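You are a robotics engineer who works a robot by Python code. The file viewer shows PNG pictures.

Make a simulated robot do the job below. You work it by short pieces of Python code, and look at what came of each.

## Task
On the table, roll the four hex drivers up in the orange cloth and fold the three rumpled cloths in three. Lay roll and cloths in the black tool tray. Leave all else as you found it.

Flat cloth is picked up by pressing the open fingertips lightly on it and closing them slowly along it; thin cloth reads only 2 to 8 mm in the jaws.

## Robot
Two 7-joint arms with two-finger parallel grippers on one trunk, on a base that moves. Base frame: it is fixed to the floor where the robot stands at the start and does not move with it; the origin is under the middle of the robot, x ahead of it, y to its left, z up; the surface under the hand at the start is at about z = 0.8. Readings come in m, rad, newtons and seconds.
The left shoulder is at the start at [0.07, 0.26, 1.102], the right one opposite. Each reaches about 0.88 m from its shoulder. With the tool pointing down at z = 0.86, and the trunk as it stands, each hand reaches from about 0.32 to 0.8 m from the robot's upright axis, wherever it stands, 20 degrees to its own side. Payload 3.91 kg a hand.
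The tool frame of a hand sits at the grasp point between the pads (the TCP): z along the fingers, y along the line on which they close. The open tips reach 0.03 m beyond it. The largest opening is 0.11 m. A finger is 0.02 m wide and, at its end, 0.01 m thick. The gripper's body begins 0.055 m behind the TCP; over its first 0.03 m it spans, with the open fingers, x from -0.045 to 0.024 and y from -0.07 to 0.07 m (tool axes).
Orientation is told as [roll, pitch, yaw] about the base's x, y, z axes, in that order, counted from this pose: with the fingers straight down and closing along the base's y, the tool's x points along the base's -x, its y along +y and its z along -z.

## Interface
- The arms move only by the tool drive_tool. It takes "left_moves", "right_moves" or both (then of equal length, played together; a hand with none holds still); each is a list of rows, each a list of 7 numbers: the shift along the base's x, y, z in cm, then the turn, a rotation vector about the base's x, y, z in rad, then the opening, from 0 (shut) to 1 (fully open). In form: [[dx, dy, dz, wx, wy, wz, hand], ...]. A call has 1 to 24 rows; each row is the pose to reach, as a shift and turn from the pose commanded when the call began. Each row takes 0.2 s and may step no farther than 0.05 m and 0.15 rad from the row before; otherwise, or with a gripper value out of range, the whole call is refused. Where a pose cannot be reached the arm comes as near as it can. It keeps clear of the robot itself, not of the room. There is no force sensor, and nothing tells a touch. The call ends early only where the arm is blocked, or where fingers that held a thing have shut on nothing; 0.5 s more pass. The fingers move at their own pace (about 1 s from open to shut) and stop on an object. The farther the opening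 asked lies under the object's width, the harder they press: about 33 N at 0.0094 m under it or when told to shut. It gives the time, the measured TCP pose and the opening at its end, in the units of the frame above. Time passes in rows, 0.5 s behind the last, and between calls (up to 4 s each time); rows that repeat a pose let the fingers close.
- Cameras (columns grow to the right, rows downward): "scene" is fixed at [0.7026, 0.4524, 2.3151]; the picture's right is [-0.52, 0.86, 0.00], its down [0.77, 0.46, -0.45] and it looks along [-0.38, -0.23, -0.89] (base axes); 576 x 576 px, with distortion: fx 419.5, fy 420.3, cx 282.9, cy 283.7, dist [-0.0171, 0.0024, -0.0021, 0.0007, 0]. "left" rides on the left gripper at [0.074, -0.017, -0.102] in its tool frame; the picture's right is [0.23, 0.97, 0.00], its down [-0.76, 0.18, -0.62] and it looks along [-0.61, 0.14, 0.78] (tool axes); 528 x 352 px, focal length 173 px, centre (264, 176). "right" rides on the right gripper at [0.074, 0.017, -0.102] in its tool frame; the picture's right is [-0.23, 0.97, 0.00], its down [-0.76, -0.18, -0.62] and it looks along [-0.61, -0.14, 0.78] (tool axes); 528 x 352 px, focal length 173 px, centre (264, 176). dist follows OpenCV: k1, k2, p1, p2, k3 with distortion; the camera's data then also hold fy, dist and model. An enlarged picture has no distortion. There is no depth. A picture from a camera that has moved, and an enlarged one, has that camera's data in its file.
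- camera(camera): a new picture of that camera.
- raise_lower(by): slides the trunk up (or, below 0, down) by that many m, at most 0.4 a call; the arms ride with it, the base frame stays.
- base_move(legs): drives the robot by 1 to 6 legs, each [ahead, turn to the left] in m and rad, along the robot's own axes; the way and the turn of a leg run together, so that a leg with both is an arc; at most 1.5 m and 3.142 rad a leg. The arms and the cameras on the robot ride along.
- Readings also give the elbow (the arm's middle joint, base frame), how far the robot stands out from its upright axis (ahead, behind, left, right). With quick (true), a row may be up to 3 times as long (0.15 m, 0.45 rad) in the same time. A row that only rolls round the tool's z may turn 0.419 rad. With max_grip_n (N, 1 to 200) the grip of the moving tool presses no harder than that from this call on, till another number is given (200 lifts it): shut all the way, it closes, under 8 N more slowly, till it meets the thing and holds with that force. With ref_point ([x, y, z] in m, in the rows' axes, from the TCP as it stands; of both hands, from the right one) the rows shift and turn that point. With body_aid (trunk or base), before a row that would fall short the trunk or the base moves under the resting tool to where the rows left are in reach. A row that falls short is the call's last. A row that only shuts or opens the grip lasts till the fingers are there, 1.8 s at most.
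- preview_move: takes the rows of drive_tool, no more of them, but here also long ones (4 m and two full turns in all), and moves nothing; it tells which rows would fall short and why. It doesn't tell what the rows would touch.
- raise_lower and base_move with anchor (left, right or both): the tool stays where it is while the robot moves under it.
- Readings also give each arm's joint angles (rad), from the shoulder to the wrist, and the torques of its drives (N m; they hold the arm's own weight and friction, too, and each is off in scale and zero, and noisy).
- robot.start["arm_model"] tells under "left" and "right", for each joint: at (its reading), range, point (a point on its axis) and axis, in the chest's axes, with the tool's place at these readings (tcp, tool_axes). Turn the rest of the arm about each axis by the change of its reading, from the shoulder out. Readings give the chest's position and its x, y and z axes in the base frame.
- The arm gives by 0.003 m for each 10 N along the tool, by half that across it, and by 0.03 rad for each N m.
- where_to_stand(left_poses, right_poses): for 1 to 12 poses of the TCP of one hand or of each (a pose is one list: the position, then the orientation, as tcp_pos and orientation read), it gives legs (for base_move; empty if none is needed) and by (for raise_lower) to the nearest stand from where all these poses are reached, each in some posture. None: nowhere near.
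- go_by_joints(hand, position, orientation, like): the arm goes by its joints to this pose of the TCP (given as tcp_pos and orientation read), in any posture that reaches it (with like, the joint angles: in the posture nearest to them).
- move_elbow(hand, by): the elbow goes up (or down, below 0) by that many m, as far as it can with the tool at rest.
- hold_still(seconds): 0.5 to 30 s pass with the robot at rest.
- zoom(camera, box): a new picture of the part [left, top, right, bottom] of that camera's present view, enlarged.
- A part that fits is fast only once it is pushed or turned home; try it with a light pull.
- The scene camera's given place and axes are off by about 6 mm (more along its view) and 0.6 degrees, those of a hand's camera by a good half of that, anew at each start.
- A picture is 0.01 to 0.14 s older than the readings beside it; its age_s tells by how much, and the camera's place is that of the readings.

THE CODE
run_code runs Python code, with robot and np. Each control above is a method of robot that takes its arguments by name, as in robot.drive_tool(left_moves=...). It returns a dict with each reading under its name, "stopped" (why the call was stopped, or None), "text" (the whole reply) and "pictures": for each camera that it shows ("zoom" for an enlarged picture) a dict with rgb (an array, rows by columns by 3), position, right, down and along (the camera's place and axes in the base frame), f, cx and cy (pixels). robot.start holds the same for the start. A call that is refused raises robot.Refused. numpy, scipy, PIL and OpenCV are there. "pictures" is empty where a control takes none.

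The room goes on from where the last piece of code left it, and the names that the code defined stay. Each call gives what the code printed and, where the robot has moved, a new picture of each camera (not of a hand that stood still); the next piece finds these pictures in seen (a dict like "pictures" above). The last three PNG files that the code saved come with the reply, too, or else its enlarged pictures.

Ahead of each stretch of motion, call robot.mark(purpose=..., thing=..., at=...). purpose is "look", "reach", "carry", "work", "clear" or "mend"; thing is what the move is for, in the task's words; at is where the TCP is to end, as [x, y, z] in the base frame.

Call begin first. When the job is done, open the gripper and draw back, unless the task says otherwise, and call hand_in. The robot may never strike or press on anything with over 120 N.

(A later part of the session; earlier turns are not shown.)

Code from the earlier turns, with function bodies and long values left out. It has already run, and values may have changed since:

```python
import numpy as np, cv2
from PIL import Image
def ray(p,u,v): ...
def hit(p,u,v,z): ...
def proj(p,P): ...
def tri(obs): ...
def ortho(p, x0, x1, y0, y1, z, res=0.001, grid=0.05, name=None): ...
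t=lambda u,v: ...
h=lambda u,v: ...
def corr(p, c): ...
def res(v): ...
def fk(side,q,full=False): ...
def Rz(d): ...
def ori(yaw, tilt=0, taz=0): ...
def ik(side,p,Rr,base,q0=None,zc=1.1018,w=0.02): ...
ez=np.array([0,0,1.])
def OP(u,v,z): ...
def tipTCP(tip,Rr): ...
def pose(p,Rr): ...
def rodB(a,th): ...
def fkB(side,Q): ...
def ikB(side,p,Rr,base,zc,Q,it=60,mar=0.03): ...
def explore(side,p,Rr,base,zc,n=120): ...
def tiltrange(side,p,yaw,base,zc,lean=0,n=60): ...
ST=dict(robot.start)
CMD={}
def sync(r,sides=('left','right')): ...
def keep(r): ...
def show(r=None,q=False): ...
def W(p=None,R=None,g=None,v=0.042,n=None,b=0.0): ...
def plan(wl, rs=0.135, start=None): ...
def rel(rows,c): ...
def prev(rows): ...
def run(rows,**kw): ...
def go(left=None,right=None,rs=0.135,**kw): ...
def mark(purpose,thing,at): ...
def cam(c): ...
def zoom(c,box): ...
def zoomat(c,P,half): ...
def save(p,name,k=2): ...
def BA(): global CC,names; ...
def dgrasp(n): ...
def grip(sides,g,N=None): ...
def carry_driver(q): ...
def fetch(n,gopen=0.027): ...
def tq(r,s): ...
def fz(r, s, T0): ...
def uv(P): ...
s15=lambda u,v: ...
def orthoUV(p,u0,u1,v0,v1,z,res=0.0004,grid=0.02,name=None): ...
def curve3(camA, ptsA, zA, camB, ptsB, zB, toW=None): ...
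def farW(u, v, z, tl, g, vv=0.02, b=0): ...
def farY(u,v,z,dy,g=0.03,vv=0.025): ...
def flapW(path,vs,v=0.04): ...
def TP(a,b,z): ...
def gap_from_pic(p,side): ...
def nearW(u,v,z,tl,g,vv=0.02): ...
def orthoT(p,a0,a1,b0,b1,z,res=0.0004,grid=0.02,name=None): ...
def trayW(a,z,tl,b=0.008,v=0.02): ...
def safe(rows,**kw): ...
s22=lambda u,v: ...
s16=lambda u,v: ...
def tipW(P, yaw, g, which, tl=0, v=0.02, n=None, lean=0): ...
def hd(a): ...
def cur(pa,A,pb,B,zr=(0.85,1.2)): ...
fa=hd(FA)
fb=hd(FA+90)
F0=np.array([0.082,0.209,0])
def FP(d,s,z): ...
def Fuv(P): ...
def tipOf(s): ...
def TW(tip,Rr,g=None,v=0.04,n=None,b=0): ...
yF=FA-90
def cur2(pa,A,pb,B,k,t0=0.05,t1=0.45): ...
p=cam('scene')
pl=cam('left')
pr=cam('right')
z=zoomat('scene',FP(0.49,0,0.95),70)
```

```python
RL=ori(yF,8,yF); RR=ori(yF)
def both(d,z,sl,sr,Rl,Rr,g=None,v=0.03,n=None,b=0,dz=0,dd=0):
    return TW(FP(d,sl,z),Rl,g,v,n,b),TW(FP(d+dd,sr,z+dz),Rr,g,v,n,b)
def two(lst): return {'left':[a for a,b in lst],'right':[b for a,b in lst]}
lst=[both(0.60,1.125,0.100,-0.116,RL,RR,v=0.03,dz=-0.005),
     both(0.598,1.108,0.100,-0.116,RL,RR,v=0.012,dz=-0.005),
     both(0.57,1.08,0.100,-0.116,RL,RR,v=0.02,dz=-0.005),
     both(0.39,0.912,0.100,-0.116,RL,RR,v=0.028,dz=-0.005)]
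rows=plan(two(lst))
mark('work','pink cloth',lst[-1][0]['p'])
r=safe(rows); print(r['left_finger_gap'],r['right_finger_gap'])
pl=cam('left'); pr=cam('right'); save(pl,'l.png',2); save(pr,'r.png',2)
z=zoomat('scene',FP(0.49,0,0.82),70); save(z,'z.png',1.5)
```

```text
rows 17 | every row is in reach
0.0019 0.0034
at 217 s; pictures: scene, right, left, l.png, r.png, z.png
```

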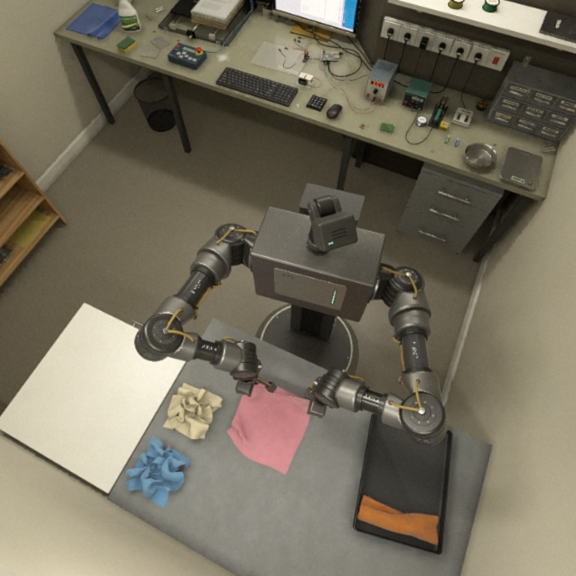

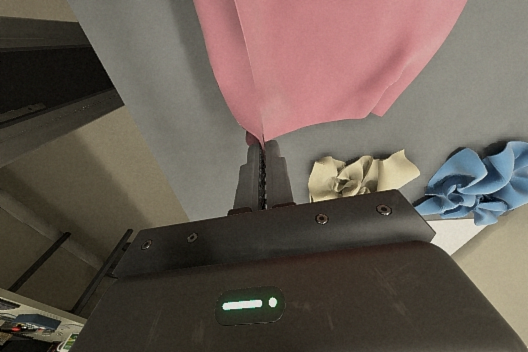

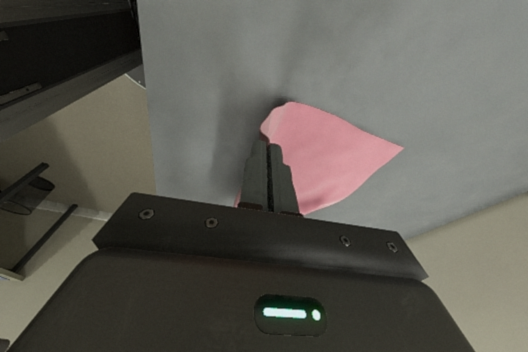

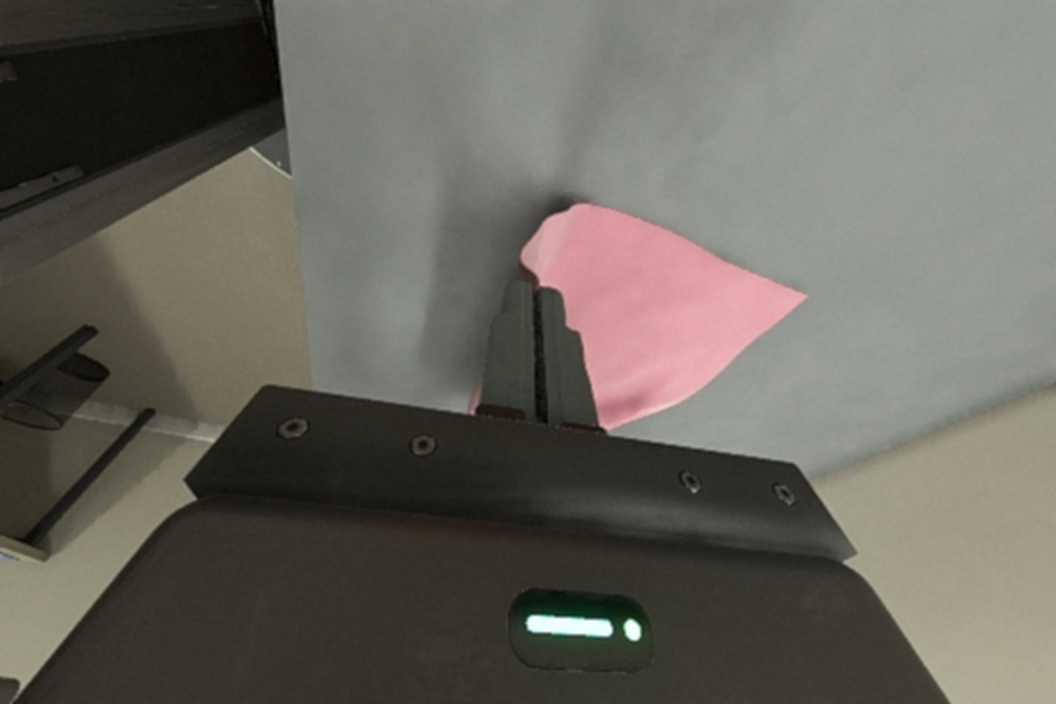

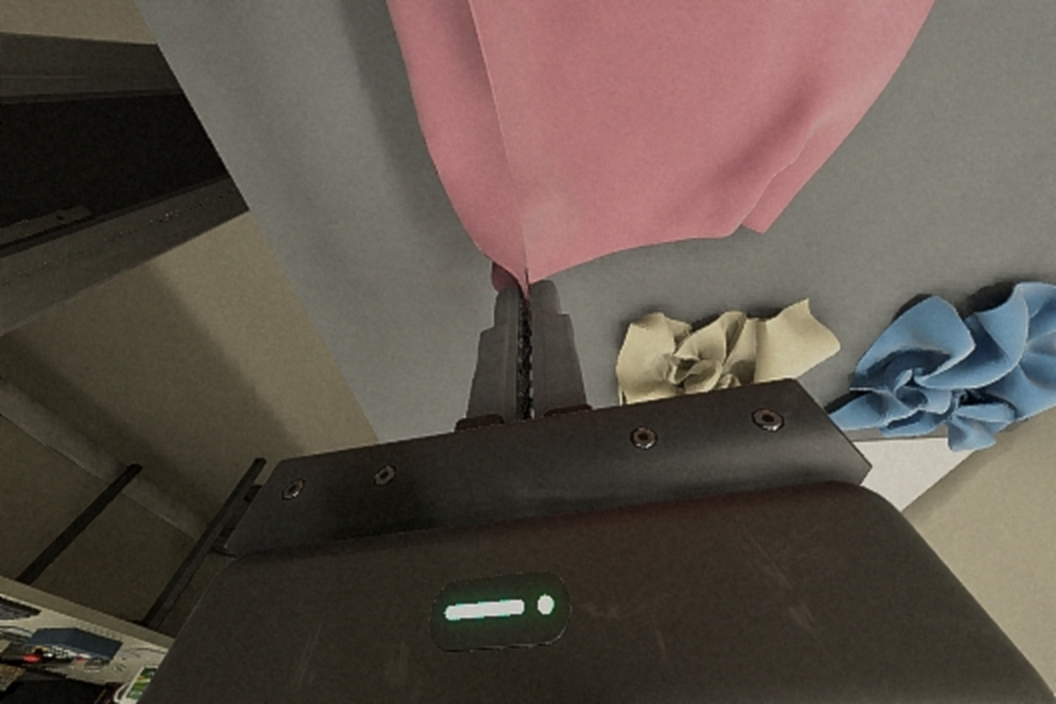

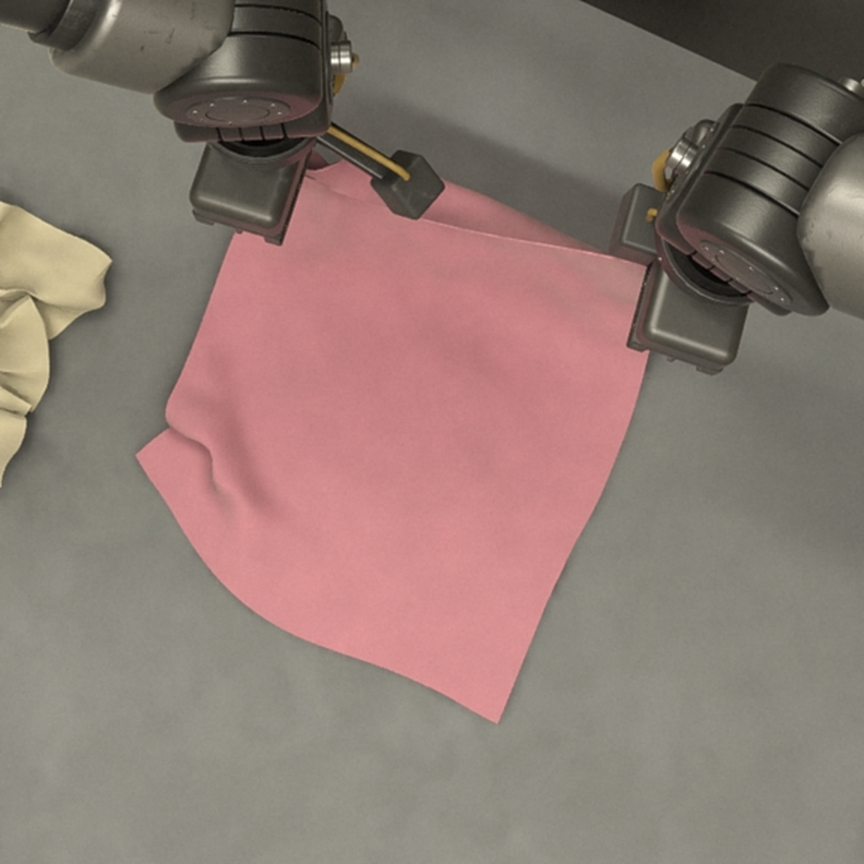

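```python
def orthoF(p,d0,d1,s0,s1,z,res=0.0005,grid=0.05,name=None):
    ds=np.arange(d1,d0,-res); ss=np.arange(s1,s0,-res); D,S=np.meshgrid(ds,ss,indexing='ij')
    P=F0+D[...,None]*fa+S[...,None]*fb+z*ez
    uv,zz=proj(p,P); uv[zz<=0]=-10
    im=cv2.remap(p['rgb'],uv[...,0].astype(np.float32),uv[...,1].astype(np.float32),cv2.INTER_CUBIC); raw=im.copy(); ov=im.copy()
    gd=np.arange(np.ceil(d0/grid)*grid,d1,grid); gs=np.arange(np.ceil(s0/grid)*grid,s1,grid)
    for x in gd: r=int(round((d1-x)/res)); cv2.line(ov,(0,r),(ov.shape[1],r),(255,255,255),1)
    for y in gs: c=int(round((s1-y)/res)); cv2.line(ov,(c,0),(c,ov.shape[0]),(255,255,255),1)
    im=cv2.addWeighted(im,0.75,ov,0.25,0)
    for x in gd: r=int(round((d1-x)/res)); cv2.putText(im,'%.2f'%x,(1,r-2),0,0.4,(0,255,255),1)
    for y in gs: c=int(round((s1-y)/res)); cv2.putText(im,'%.2f'%y,(c-14,11),0,0.4,(0,255,255),1)
    if name: Image.fromarray(im).save(name)
    return raw
_=orthoF(z,0.30,0.68,-0.2,0.2,0.802,name='o1.png')
_=orthoF(pl,0.30,0.68,-0.2,0.2,0.802,name='o2.png')
_=orthoF(pr,0.30,0.68,-0.2,0.2,0.802,name='o3.png')
```

```text
at 217 s; pictures: o1.png, o2.png, o3.png
```

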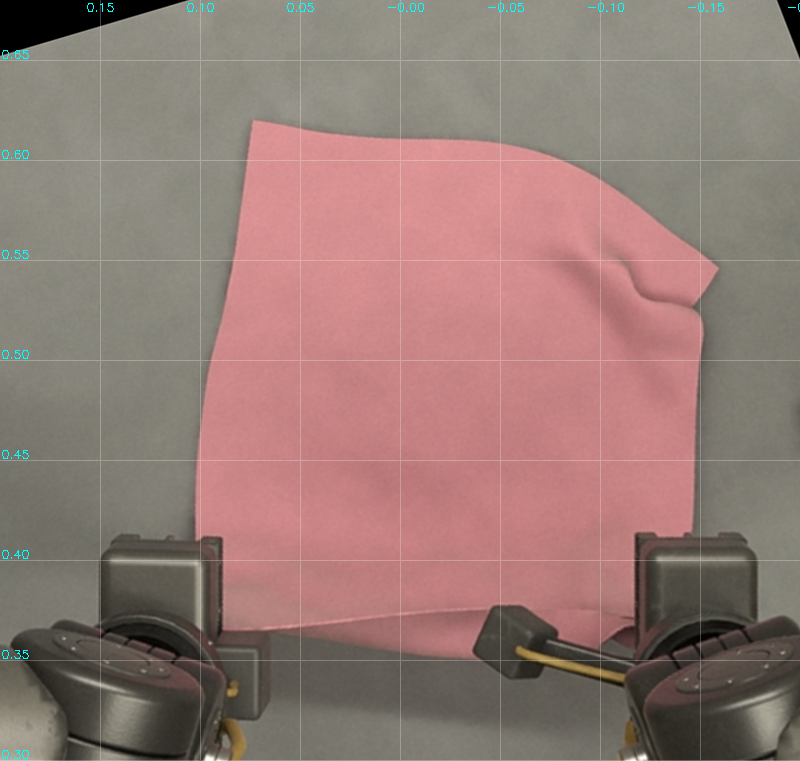

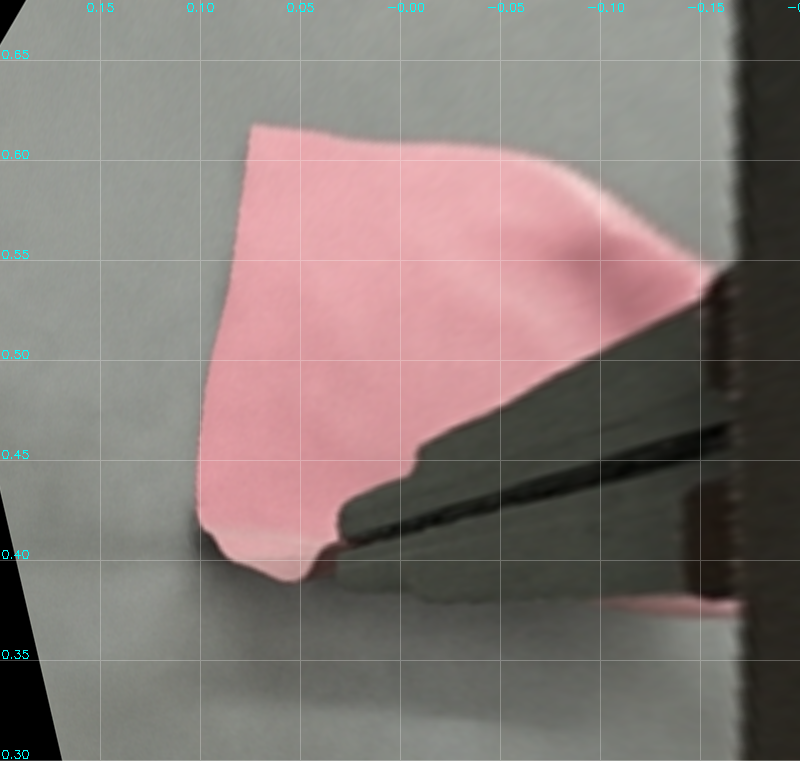

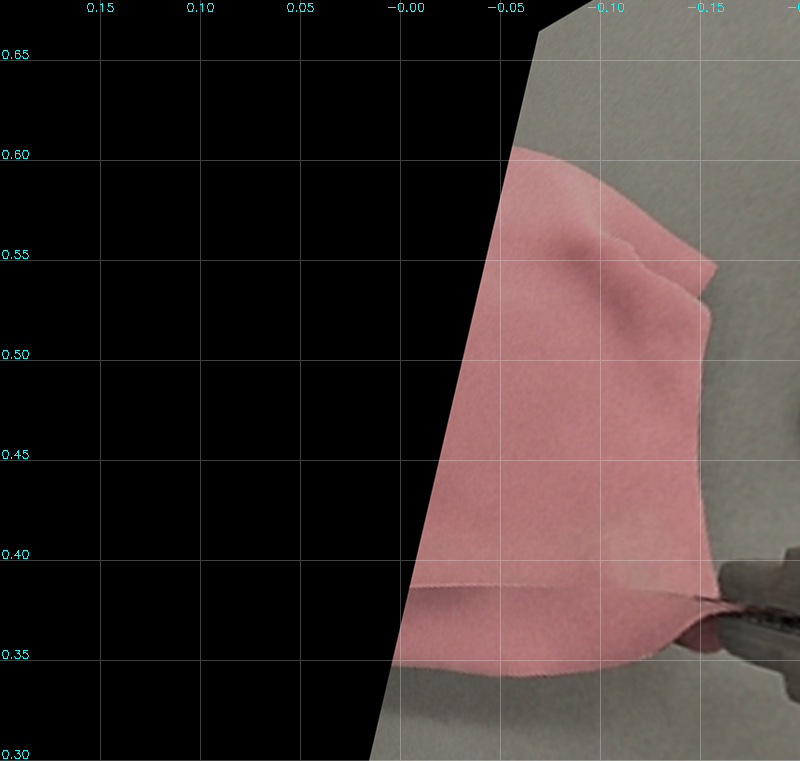

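```python
def RF(tl,side_tl=0,yaw=None):
    y=yF if yaw is None else yaw
    return ori(0,tl,y+90)*ori(y,side_tl,y)
lst=[both(0.445,0.875,0.093,-0.123,RF(-5,6),RF(-5),v=0.024,dz=-0.003,dd=-0.008,b=0.004),
     both(0.492,0.815,0.087,-0.129,RF(-12,4),RF(-12),v=0.02,dz=0.002,dd=-0.016)]
rows=plan(two(lst))
mark('work','pink cloth',lst[-1][0]['p'])
r=safe(rows); print(r['left_finger_gap'],r['right_finger_gap'])
pl=cam('left'); pr=cam('right'); 
z=zoomat('scene',FP(0.49,0,0.82),70)
_=orthoF(z,0.30,0.68,-0.2,0.2,0.803,name='o1.png');save(pl,'l.png',2); save(pr,'r.png',2)
```

```text
rows 7 | every row is in reach
0.0019 0.0034
at 219 s; pictures: scene, right, left, o1.png, l.png, r.png
```

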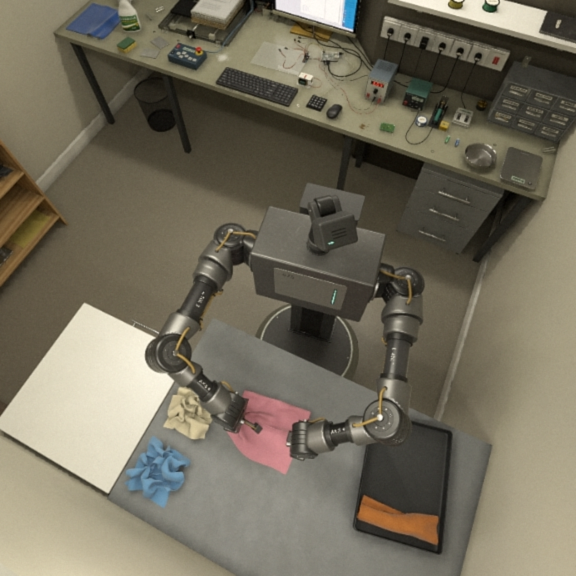

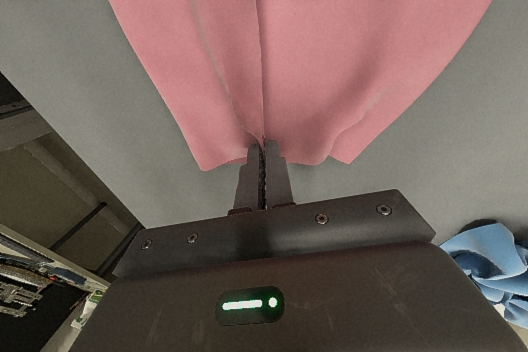

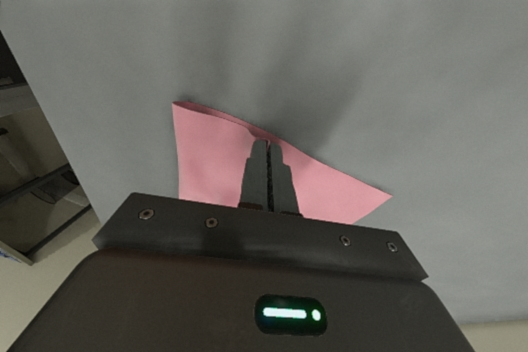

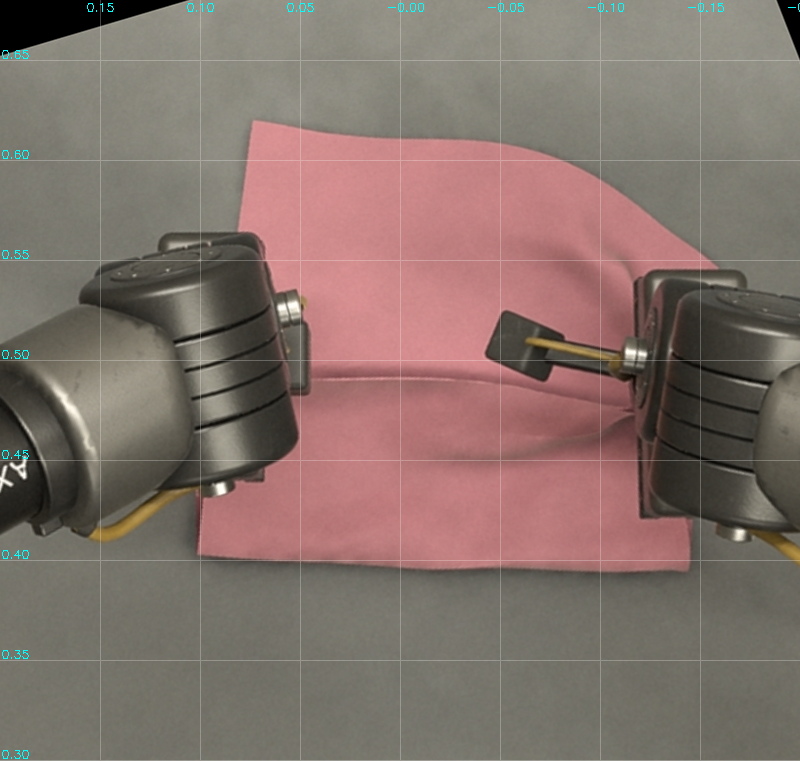

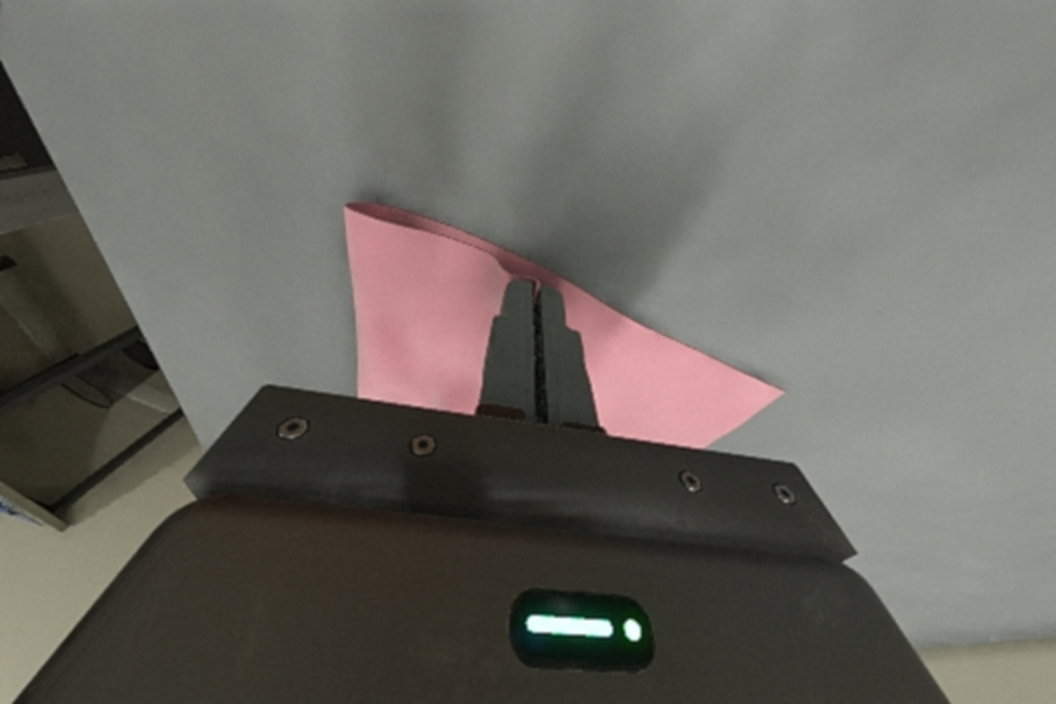

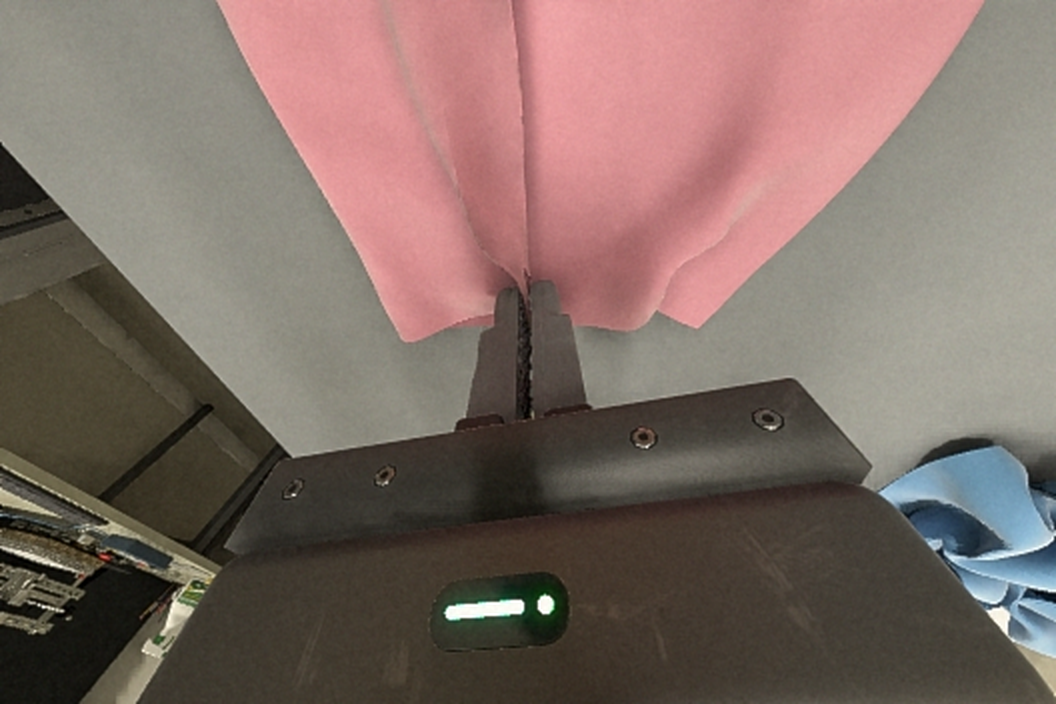

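```python
lst=[both(0.494,0.813,0.087,-0.129,RF(-6,2),RF(-6),g=0.02,n=2,dz=0.002,dd=-0.016),
     both(0.502,0.8095,0.086,-0.130,RF(0),RF(0),g=0.026,n=1,dz=0.001,dd=-0.014)]
rows=plan(two(lst))
mark('clear','pink cloth',lst[-1][0]['p'])
r=safe(rows); print(r['left_finger_gap'],r['right_finger_gap'])
zl=zoomat('left',tipOf('left'),55); zr=zoomat('right',tipOf('right'),55); save(zl,'l.png',1.6); save(zr,'r.png',1.6)
```

```text
rows 3 | every row is in reach
0.0259 0.0264
at 220 s; pictures: scene, right, left, l.png, r.png
```

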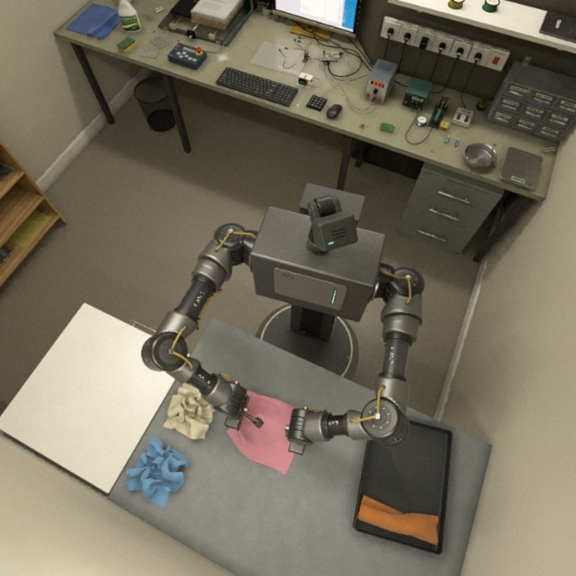

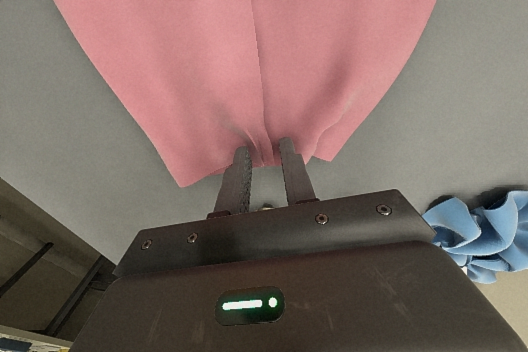

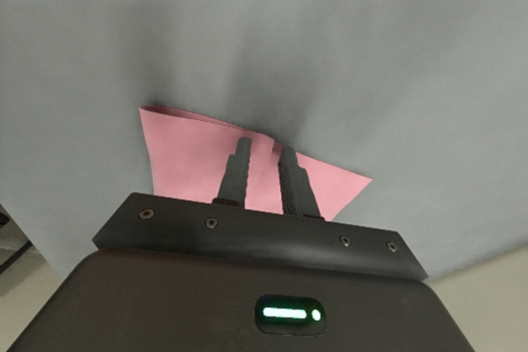

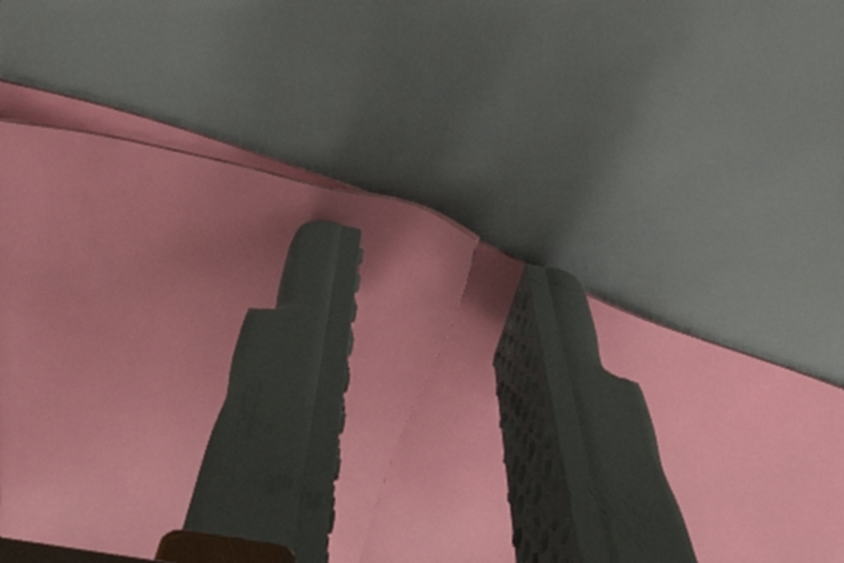

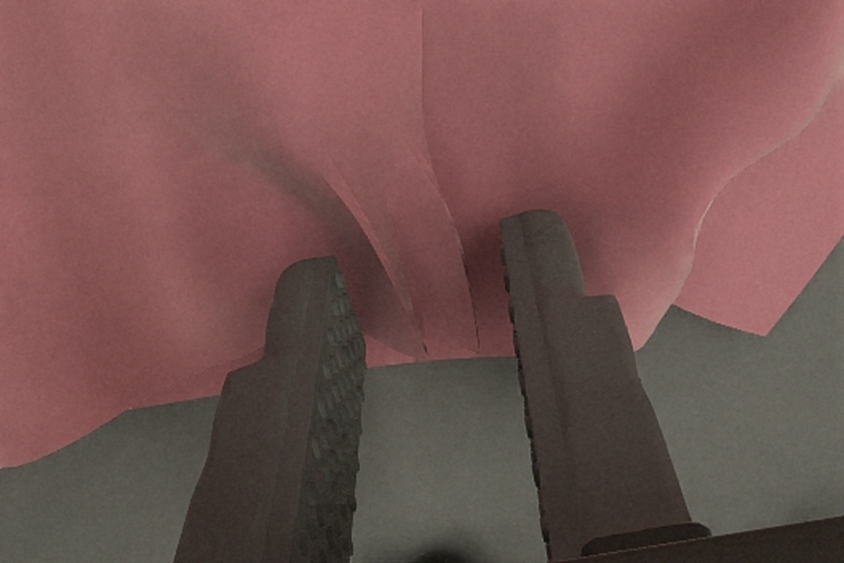

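```python
yl,yr=-83,-110
cL=FP(0.5985,0.060,0); cR=FP(0.553,-0.1305,0)
L=[TW(FP(0.515,0.084,0.812),RF(0),0.03,v=0.015),TW(FP(0.535,0.080,0.822),RF(0),0.036,v=0.02,b=0.003),TW(FP(0.575,0.068,0.835),RF(0,0,yl+2),0.04,v=0.03,b=0.003),TW(cL+0.826*ez,RF(-1.8,0,yl),0.04,v=0.03)]
R=[TW(FP(0.503,-0.131,0.808),RF(0),0.026,v=0.012),TW(FP(0.520,-0.131,0.811),RF(0),0.026,v=0.012),TW(FP(0.535,-0.131,0.835),RF(0,0,-92),0.034,v=0.03,b=0.003),TW(cR+0.830*ez,RF(-1.8,0,yr),0.04,v=0.03)]
rows=plan({'left':L,'right':R})
mark('reach','pink cloth',L[-1]['p'])
r=safe(rows)
zl=zoomat('left',tipOf('left')-0.02*ez,70); zr=zoomat('right',tipOf('right')-0.02*ez,70); save(zl,'l.png',1.6); save(zr,'r.png',1.6)
pr=cam('right');_=orthoF(pr,0.38,0.66,-0.2,0.1,0.803,res=0.0004,name='o3.png')
```

```text
rows 10 | every row is in reach
at 223 s; pictures: scene, right, left, l.png, r.png, o3.png
```

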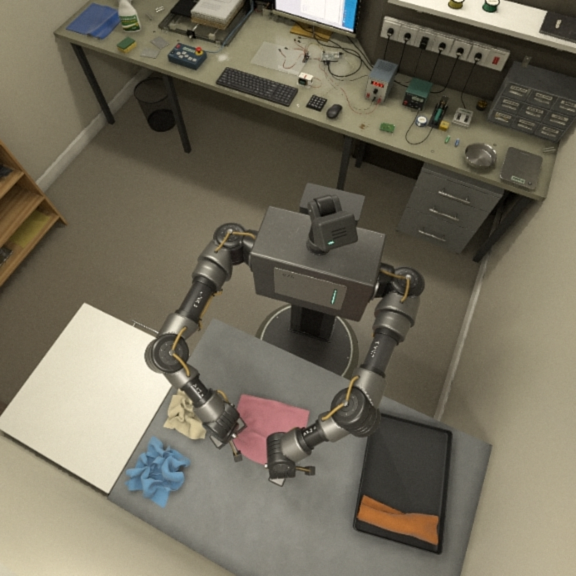

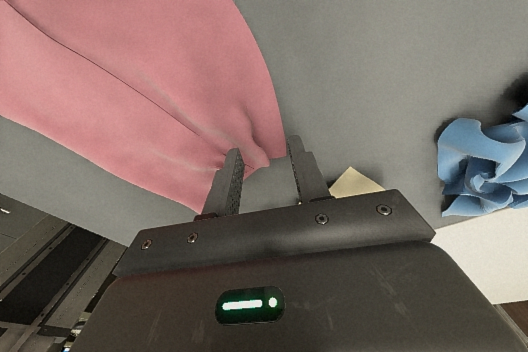

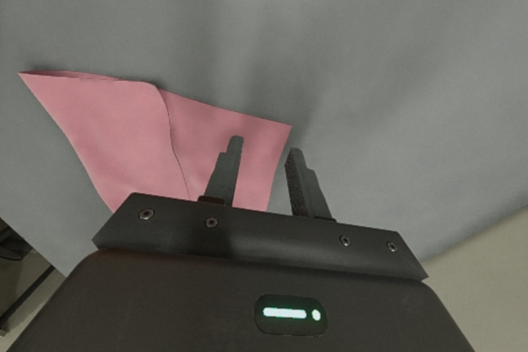

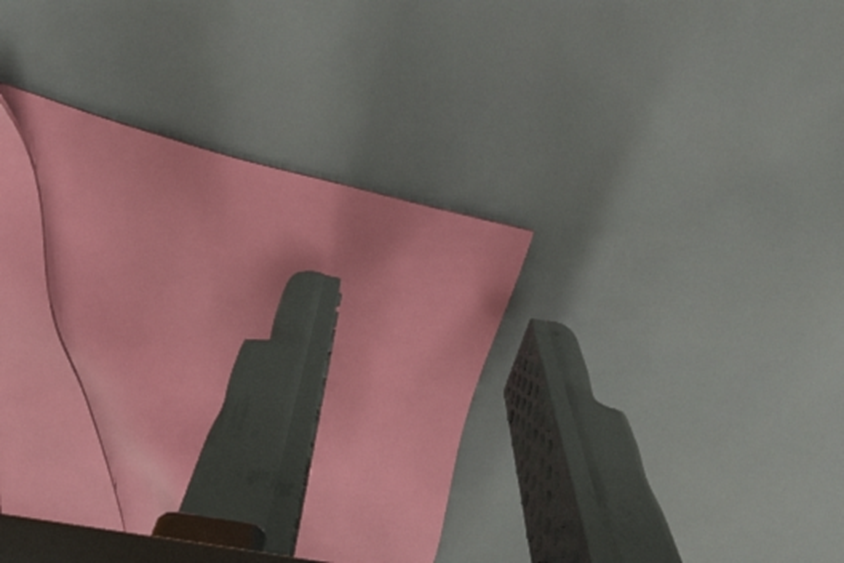

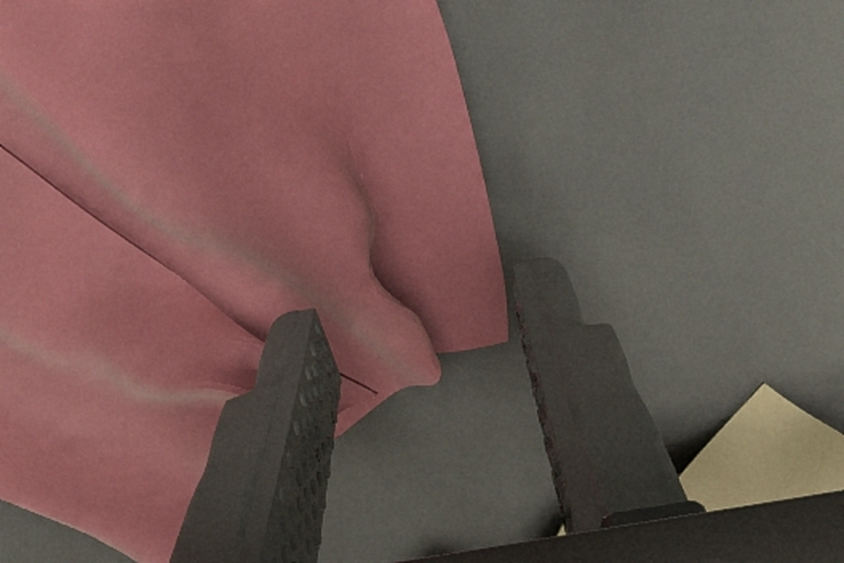

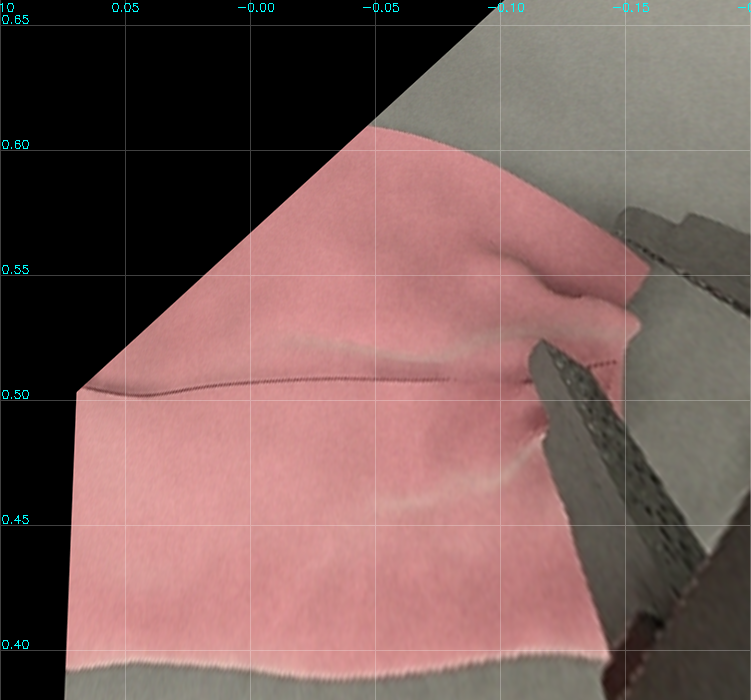

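```python
pl=cam('left');_=orthoF(pl,0.38,0.66,-0.1,0.2,0.802,res=0.0004,name='o2.png')
_=orthoF(zr,0.48,0.62,-0.2,-0.06,0.802,res=0.0002,grid=0.01,name='o3.png')
z=zoomat('scene',FP(0.49,0,0.82),60); _=orthoF(z,0.34,0.66,-0.2,0.16,0.803,res=0.0004,name='o1.png')
print(Fuv(tipOf('left')),Fuv(tipOf('right')))
```

```text
[0.5985 0.06   0.826 ] [ 0.553  -0.1305  0.83  ]
at 223 s; pictures: o2.png, o3.png, o1.png
```

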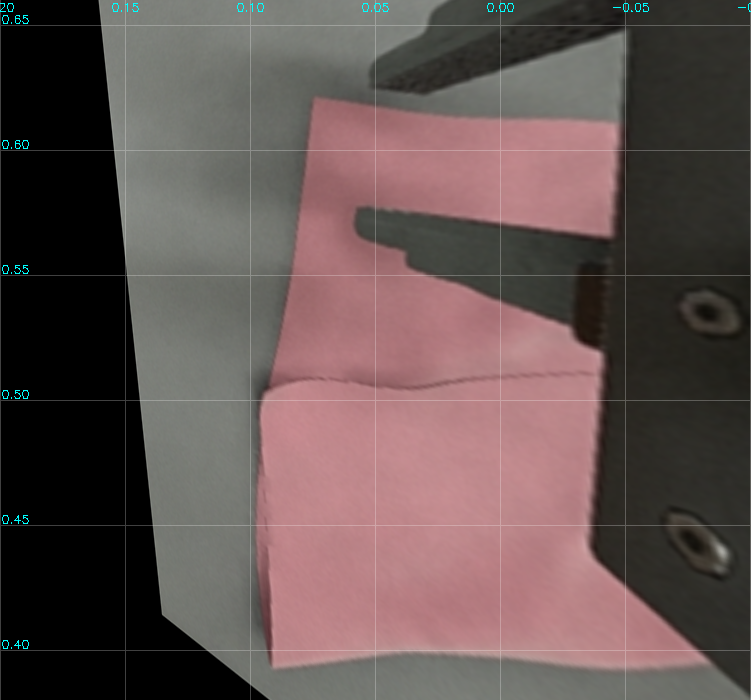

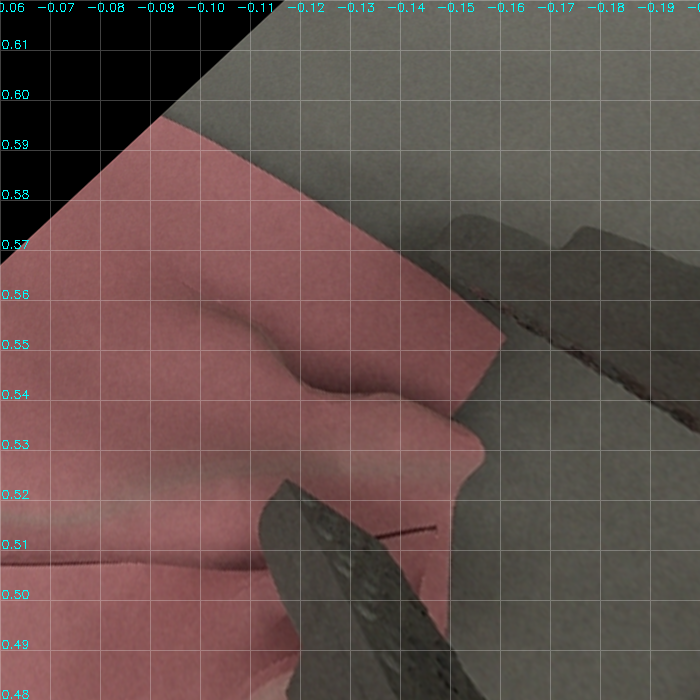

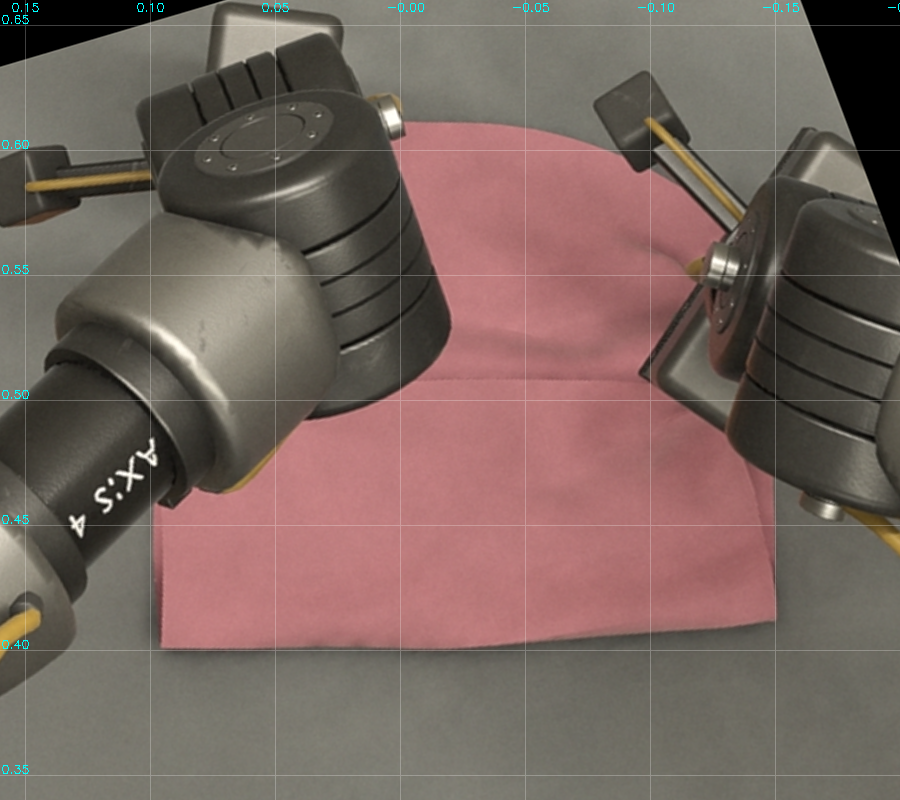

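```python
def edgeW(E,yaw,g,inn,z,v=0.02,n=None,dh=0.0013,lean=0,sg=1):
    # E: point on the edge; outward normal = sg*heading(yaw+90); inner face of the inner finger 'inn' inside the edge, at height z
    c=sg*hd(yaw+90); P=np.array([E[0],E[1],z])-c*inn
    tl=-sg*np.degrees(np.arcsin(dh/max(g,0.016)))
    return tipW(P,yaw,g,-sg,tl,v,n,lean)
EL=FP(0.619,0.060,0); ER=FP(0.5635,-0.1447,0); yl,yr=-84,-111
L=[edgeW(EL,yl,0.038,0.034,0.815),edgeW(EL,yl,0.038,0.034,0.810,v=0.012),edgeW(EL,yl,0.038,0.034,0.804,v=0.01),edgeW(EL,yl,0.038,0.034,0.8003,n=2)]
R=[edgeW(ER,yr,0.036,0.009,0.820),edgeW(ER,yr,0.036,0.009,0.8045,v=0.012),edgeW(ER,yr,0.036,0.031,0.8035,v=0.011),edgeW(ER,yr,0.036,0.031,0.8003,n=2)]
rows=plan({'left':L,'right':R})
mark('reach','pink cloth',L[-1]['p'])
r=safe(rows)
zl=zoomat('left',tipOf('left'),45); zr=zoomat('right',tipOf('right'),45); save(zl,'l.png',1.4); save(zr,'r.png',1.4)
print(r['left_tcp_pos'],CMD['left'][0],r['right_tcp_pos'],CMD['right'][0])
```

```text
rows 9 | every row is in reach
[0.6549, 0.4145, 0.8311] [0.6542 0.4155 0.8296] [0.6543, 0.2106, 0.8314] [0.6526 0.2092 0.8296]
at 225 s; pictures: scene, right, left, l.png, r.png
```

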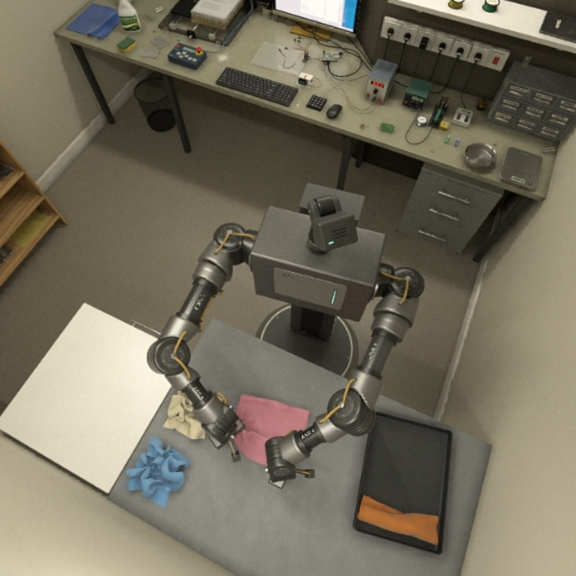

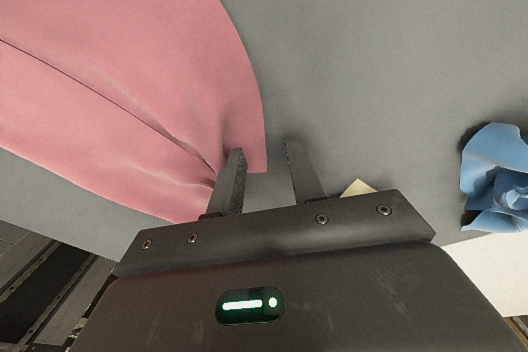

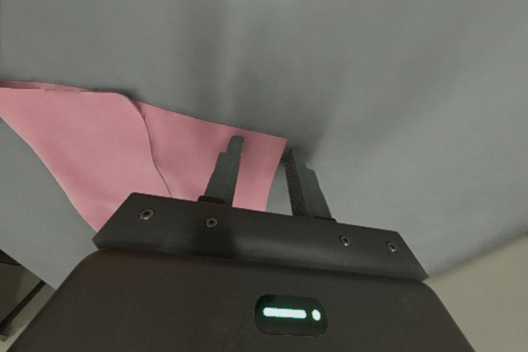

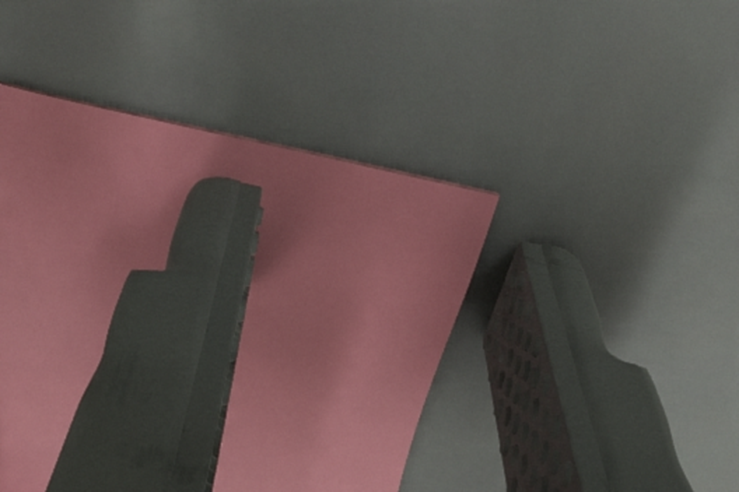

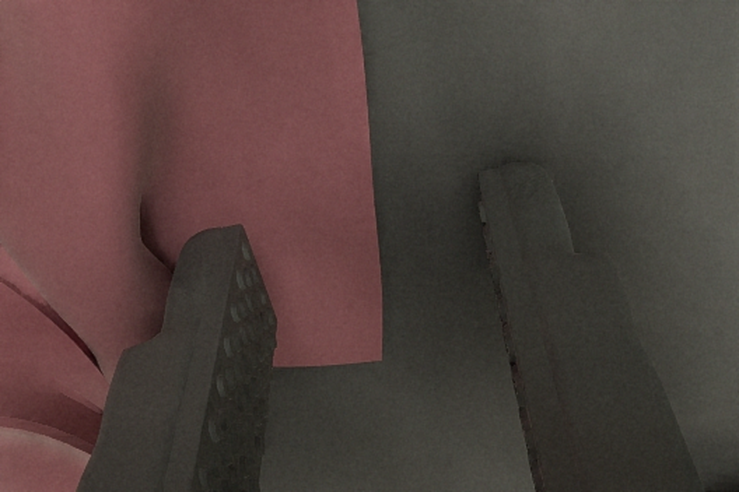

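```python
PR0=np.array([ER[0],ER[1],0.8003])-hd(yr+90)*0.031
PR1=PR0+0.052*fa-0.008*fb
L=[edgeW(EL,yl,g,0.034,0.8003,n=1) for g in (0.034,0.030,0.026,0.022,0.018,0.018)]
R=[tipW(PR0+(PR1-PR0)*f,yr+(-92-yr)*f,0.036,-1,0.0,v=0.02,n=1) for f in (0.1,0.28,0.46,0.64,0.82,1.0)]
rows=plan({'left':L,'right':R})
mark('work','pink cloth',L[-1]['p'])
r=safe(rows)
zl=zoomat('left',tipOf('left'),45); zr=zoomat('right',tipOf('right'),60); save(zl,'l.png',1.4); save(zr,'r.png',1.4)
pr=cam('right');_=orthoF(pr,0.38,0.66,-0.2,0.1,0.803,res=0.0004,name='o3.png')
```

```text
rows 6 | every row is in reach
at 227 s; pictures: scene, right, left, l.png, r.png, o3.png
```

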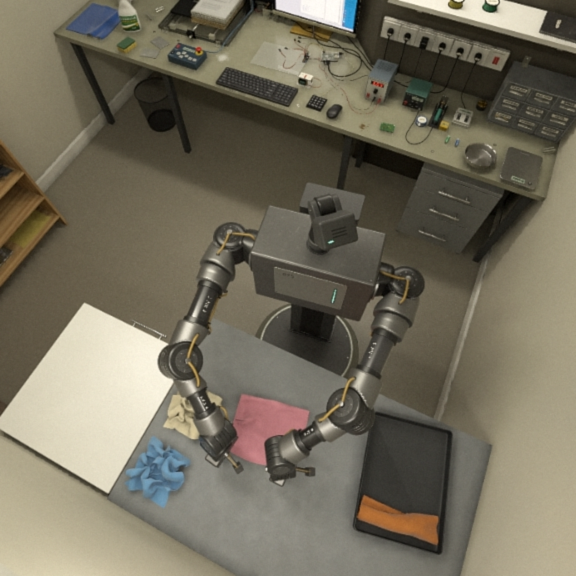

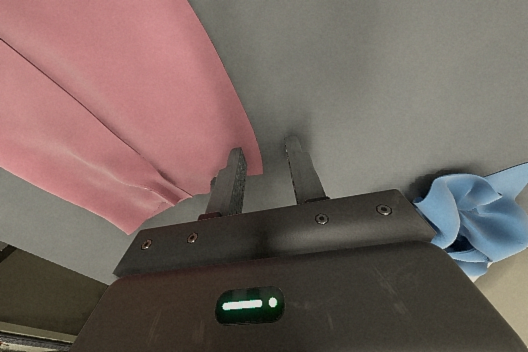

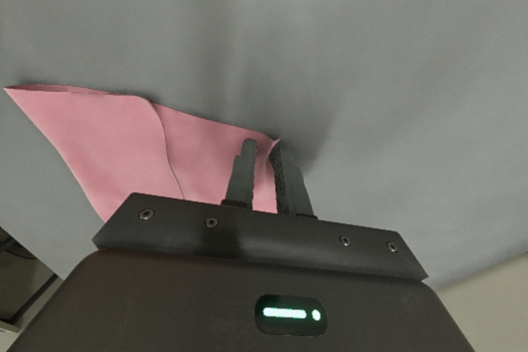

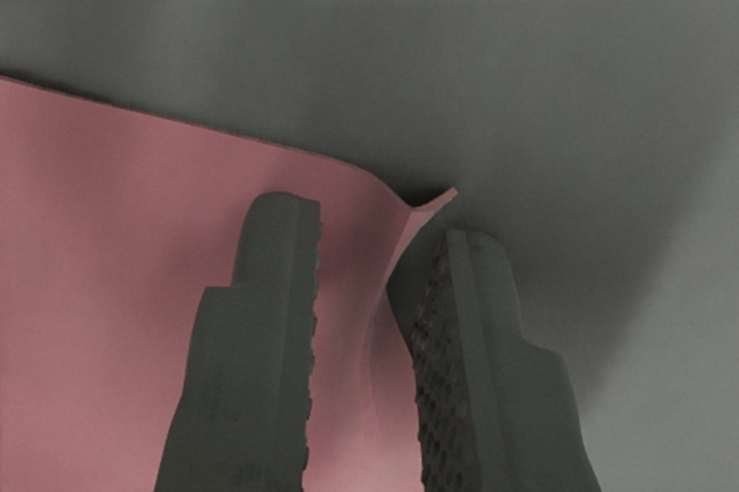

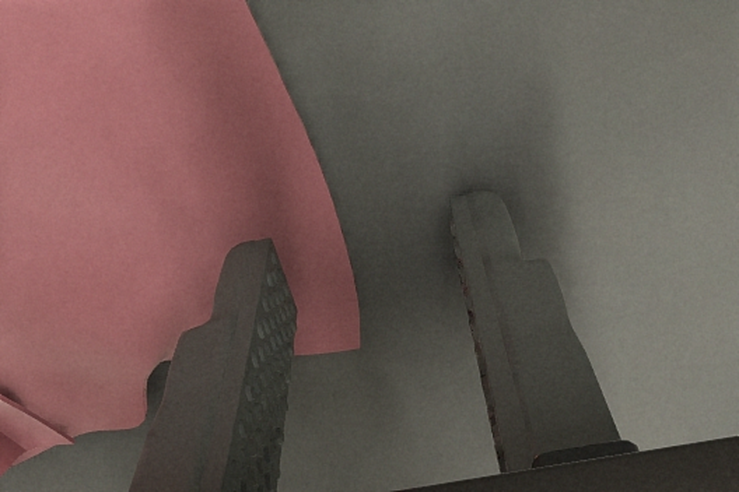

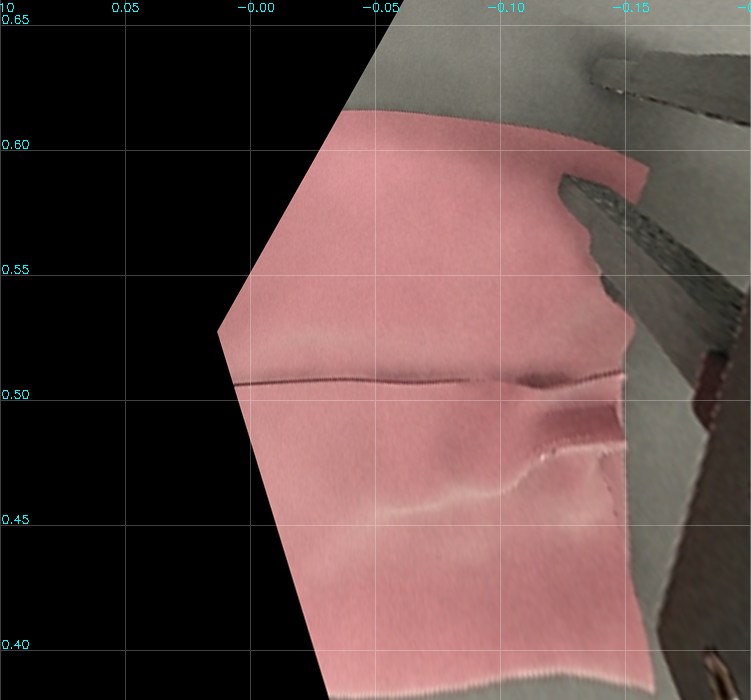

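```python
ER=FP(0.6012,-0.1420,0); yr=-94
Lh=lambda g,inn: edgeW(EL,yl,g,inn,0.8003,n=1)
L=[Lh(0.013,0.032),Lh(0.008,0.030),Lh(0.0,0.027)]+[Lh(0.0,0.027)]*7
R=[edgeW(ER,yr,0.038,0.015,0.807,n=1),edgeW(ER,yr,0.038,0.032,0.808,n=1),edgeW(ER,yr,0.038,0.034,0.804,n=1),edgeW(ER,yr,0.038,0.034,0.8003,n=1),edgeW(ER,yr,0.038,0.034,0.8003,n=1)]+[edgeW(ER,yr,g,0.034,0.8003,n=1) for g in (0.034,0.030,0.026,0.022,0.018)]
rows=plan({'left':L,'right':R})
mark('reach','pink cloth',R[-1]['p'])
r=safe(rows); print(r['left_finger_gap'],r['right_finger_gap'])
zl=zoomat('left',tipOf('left'),45); zr=zoomat('right',tipOf('right'),45); save(zl,'l.png',1.4); save(zr,'r.png',1.4)
```

```text
rows 10 | every row is in reach
0.0026 0.0182
at 229 s; pictures: scene, right, left, l.png, r.png
```

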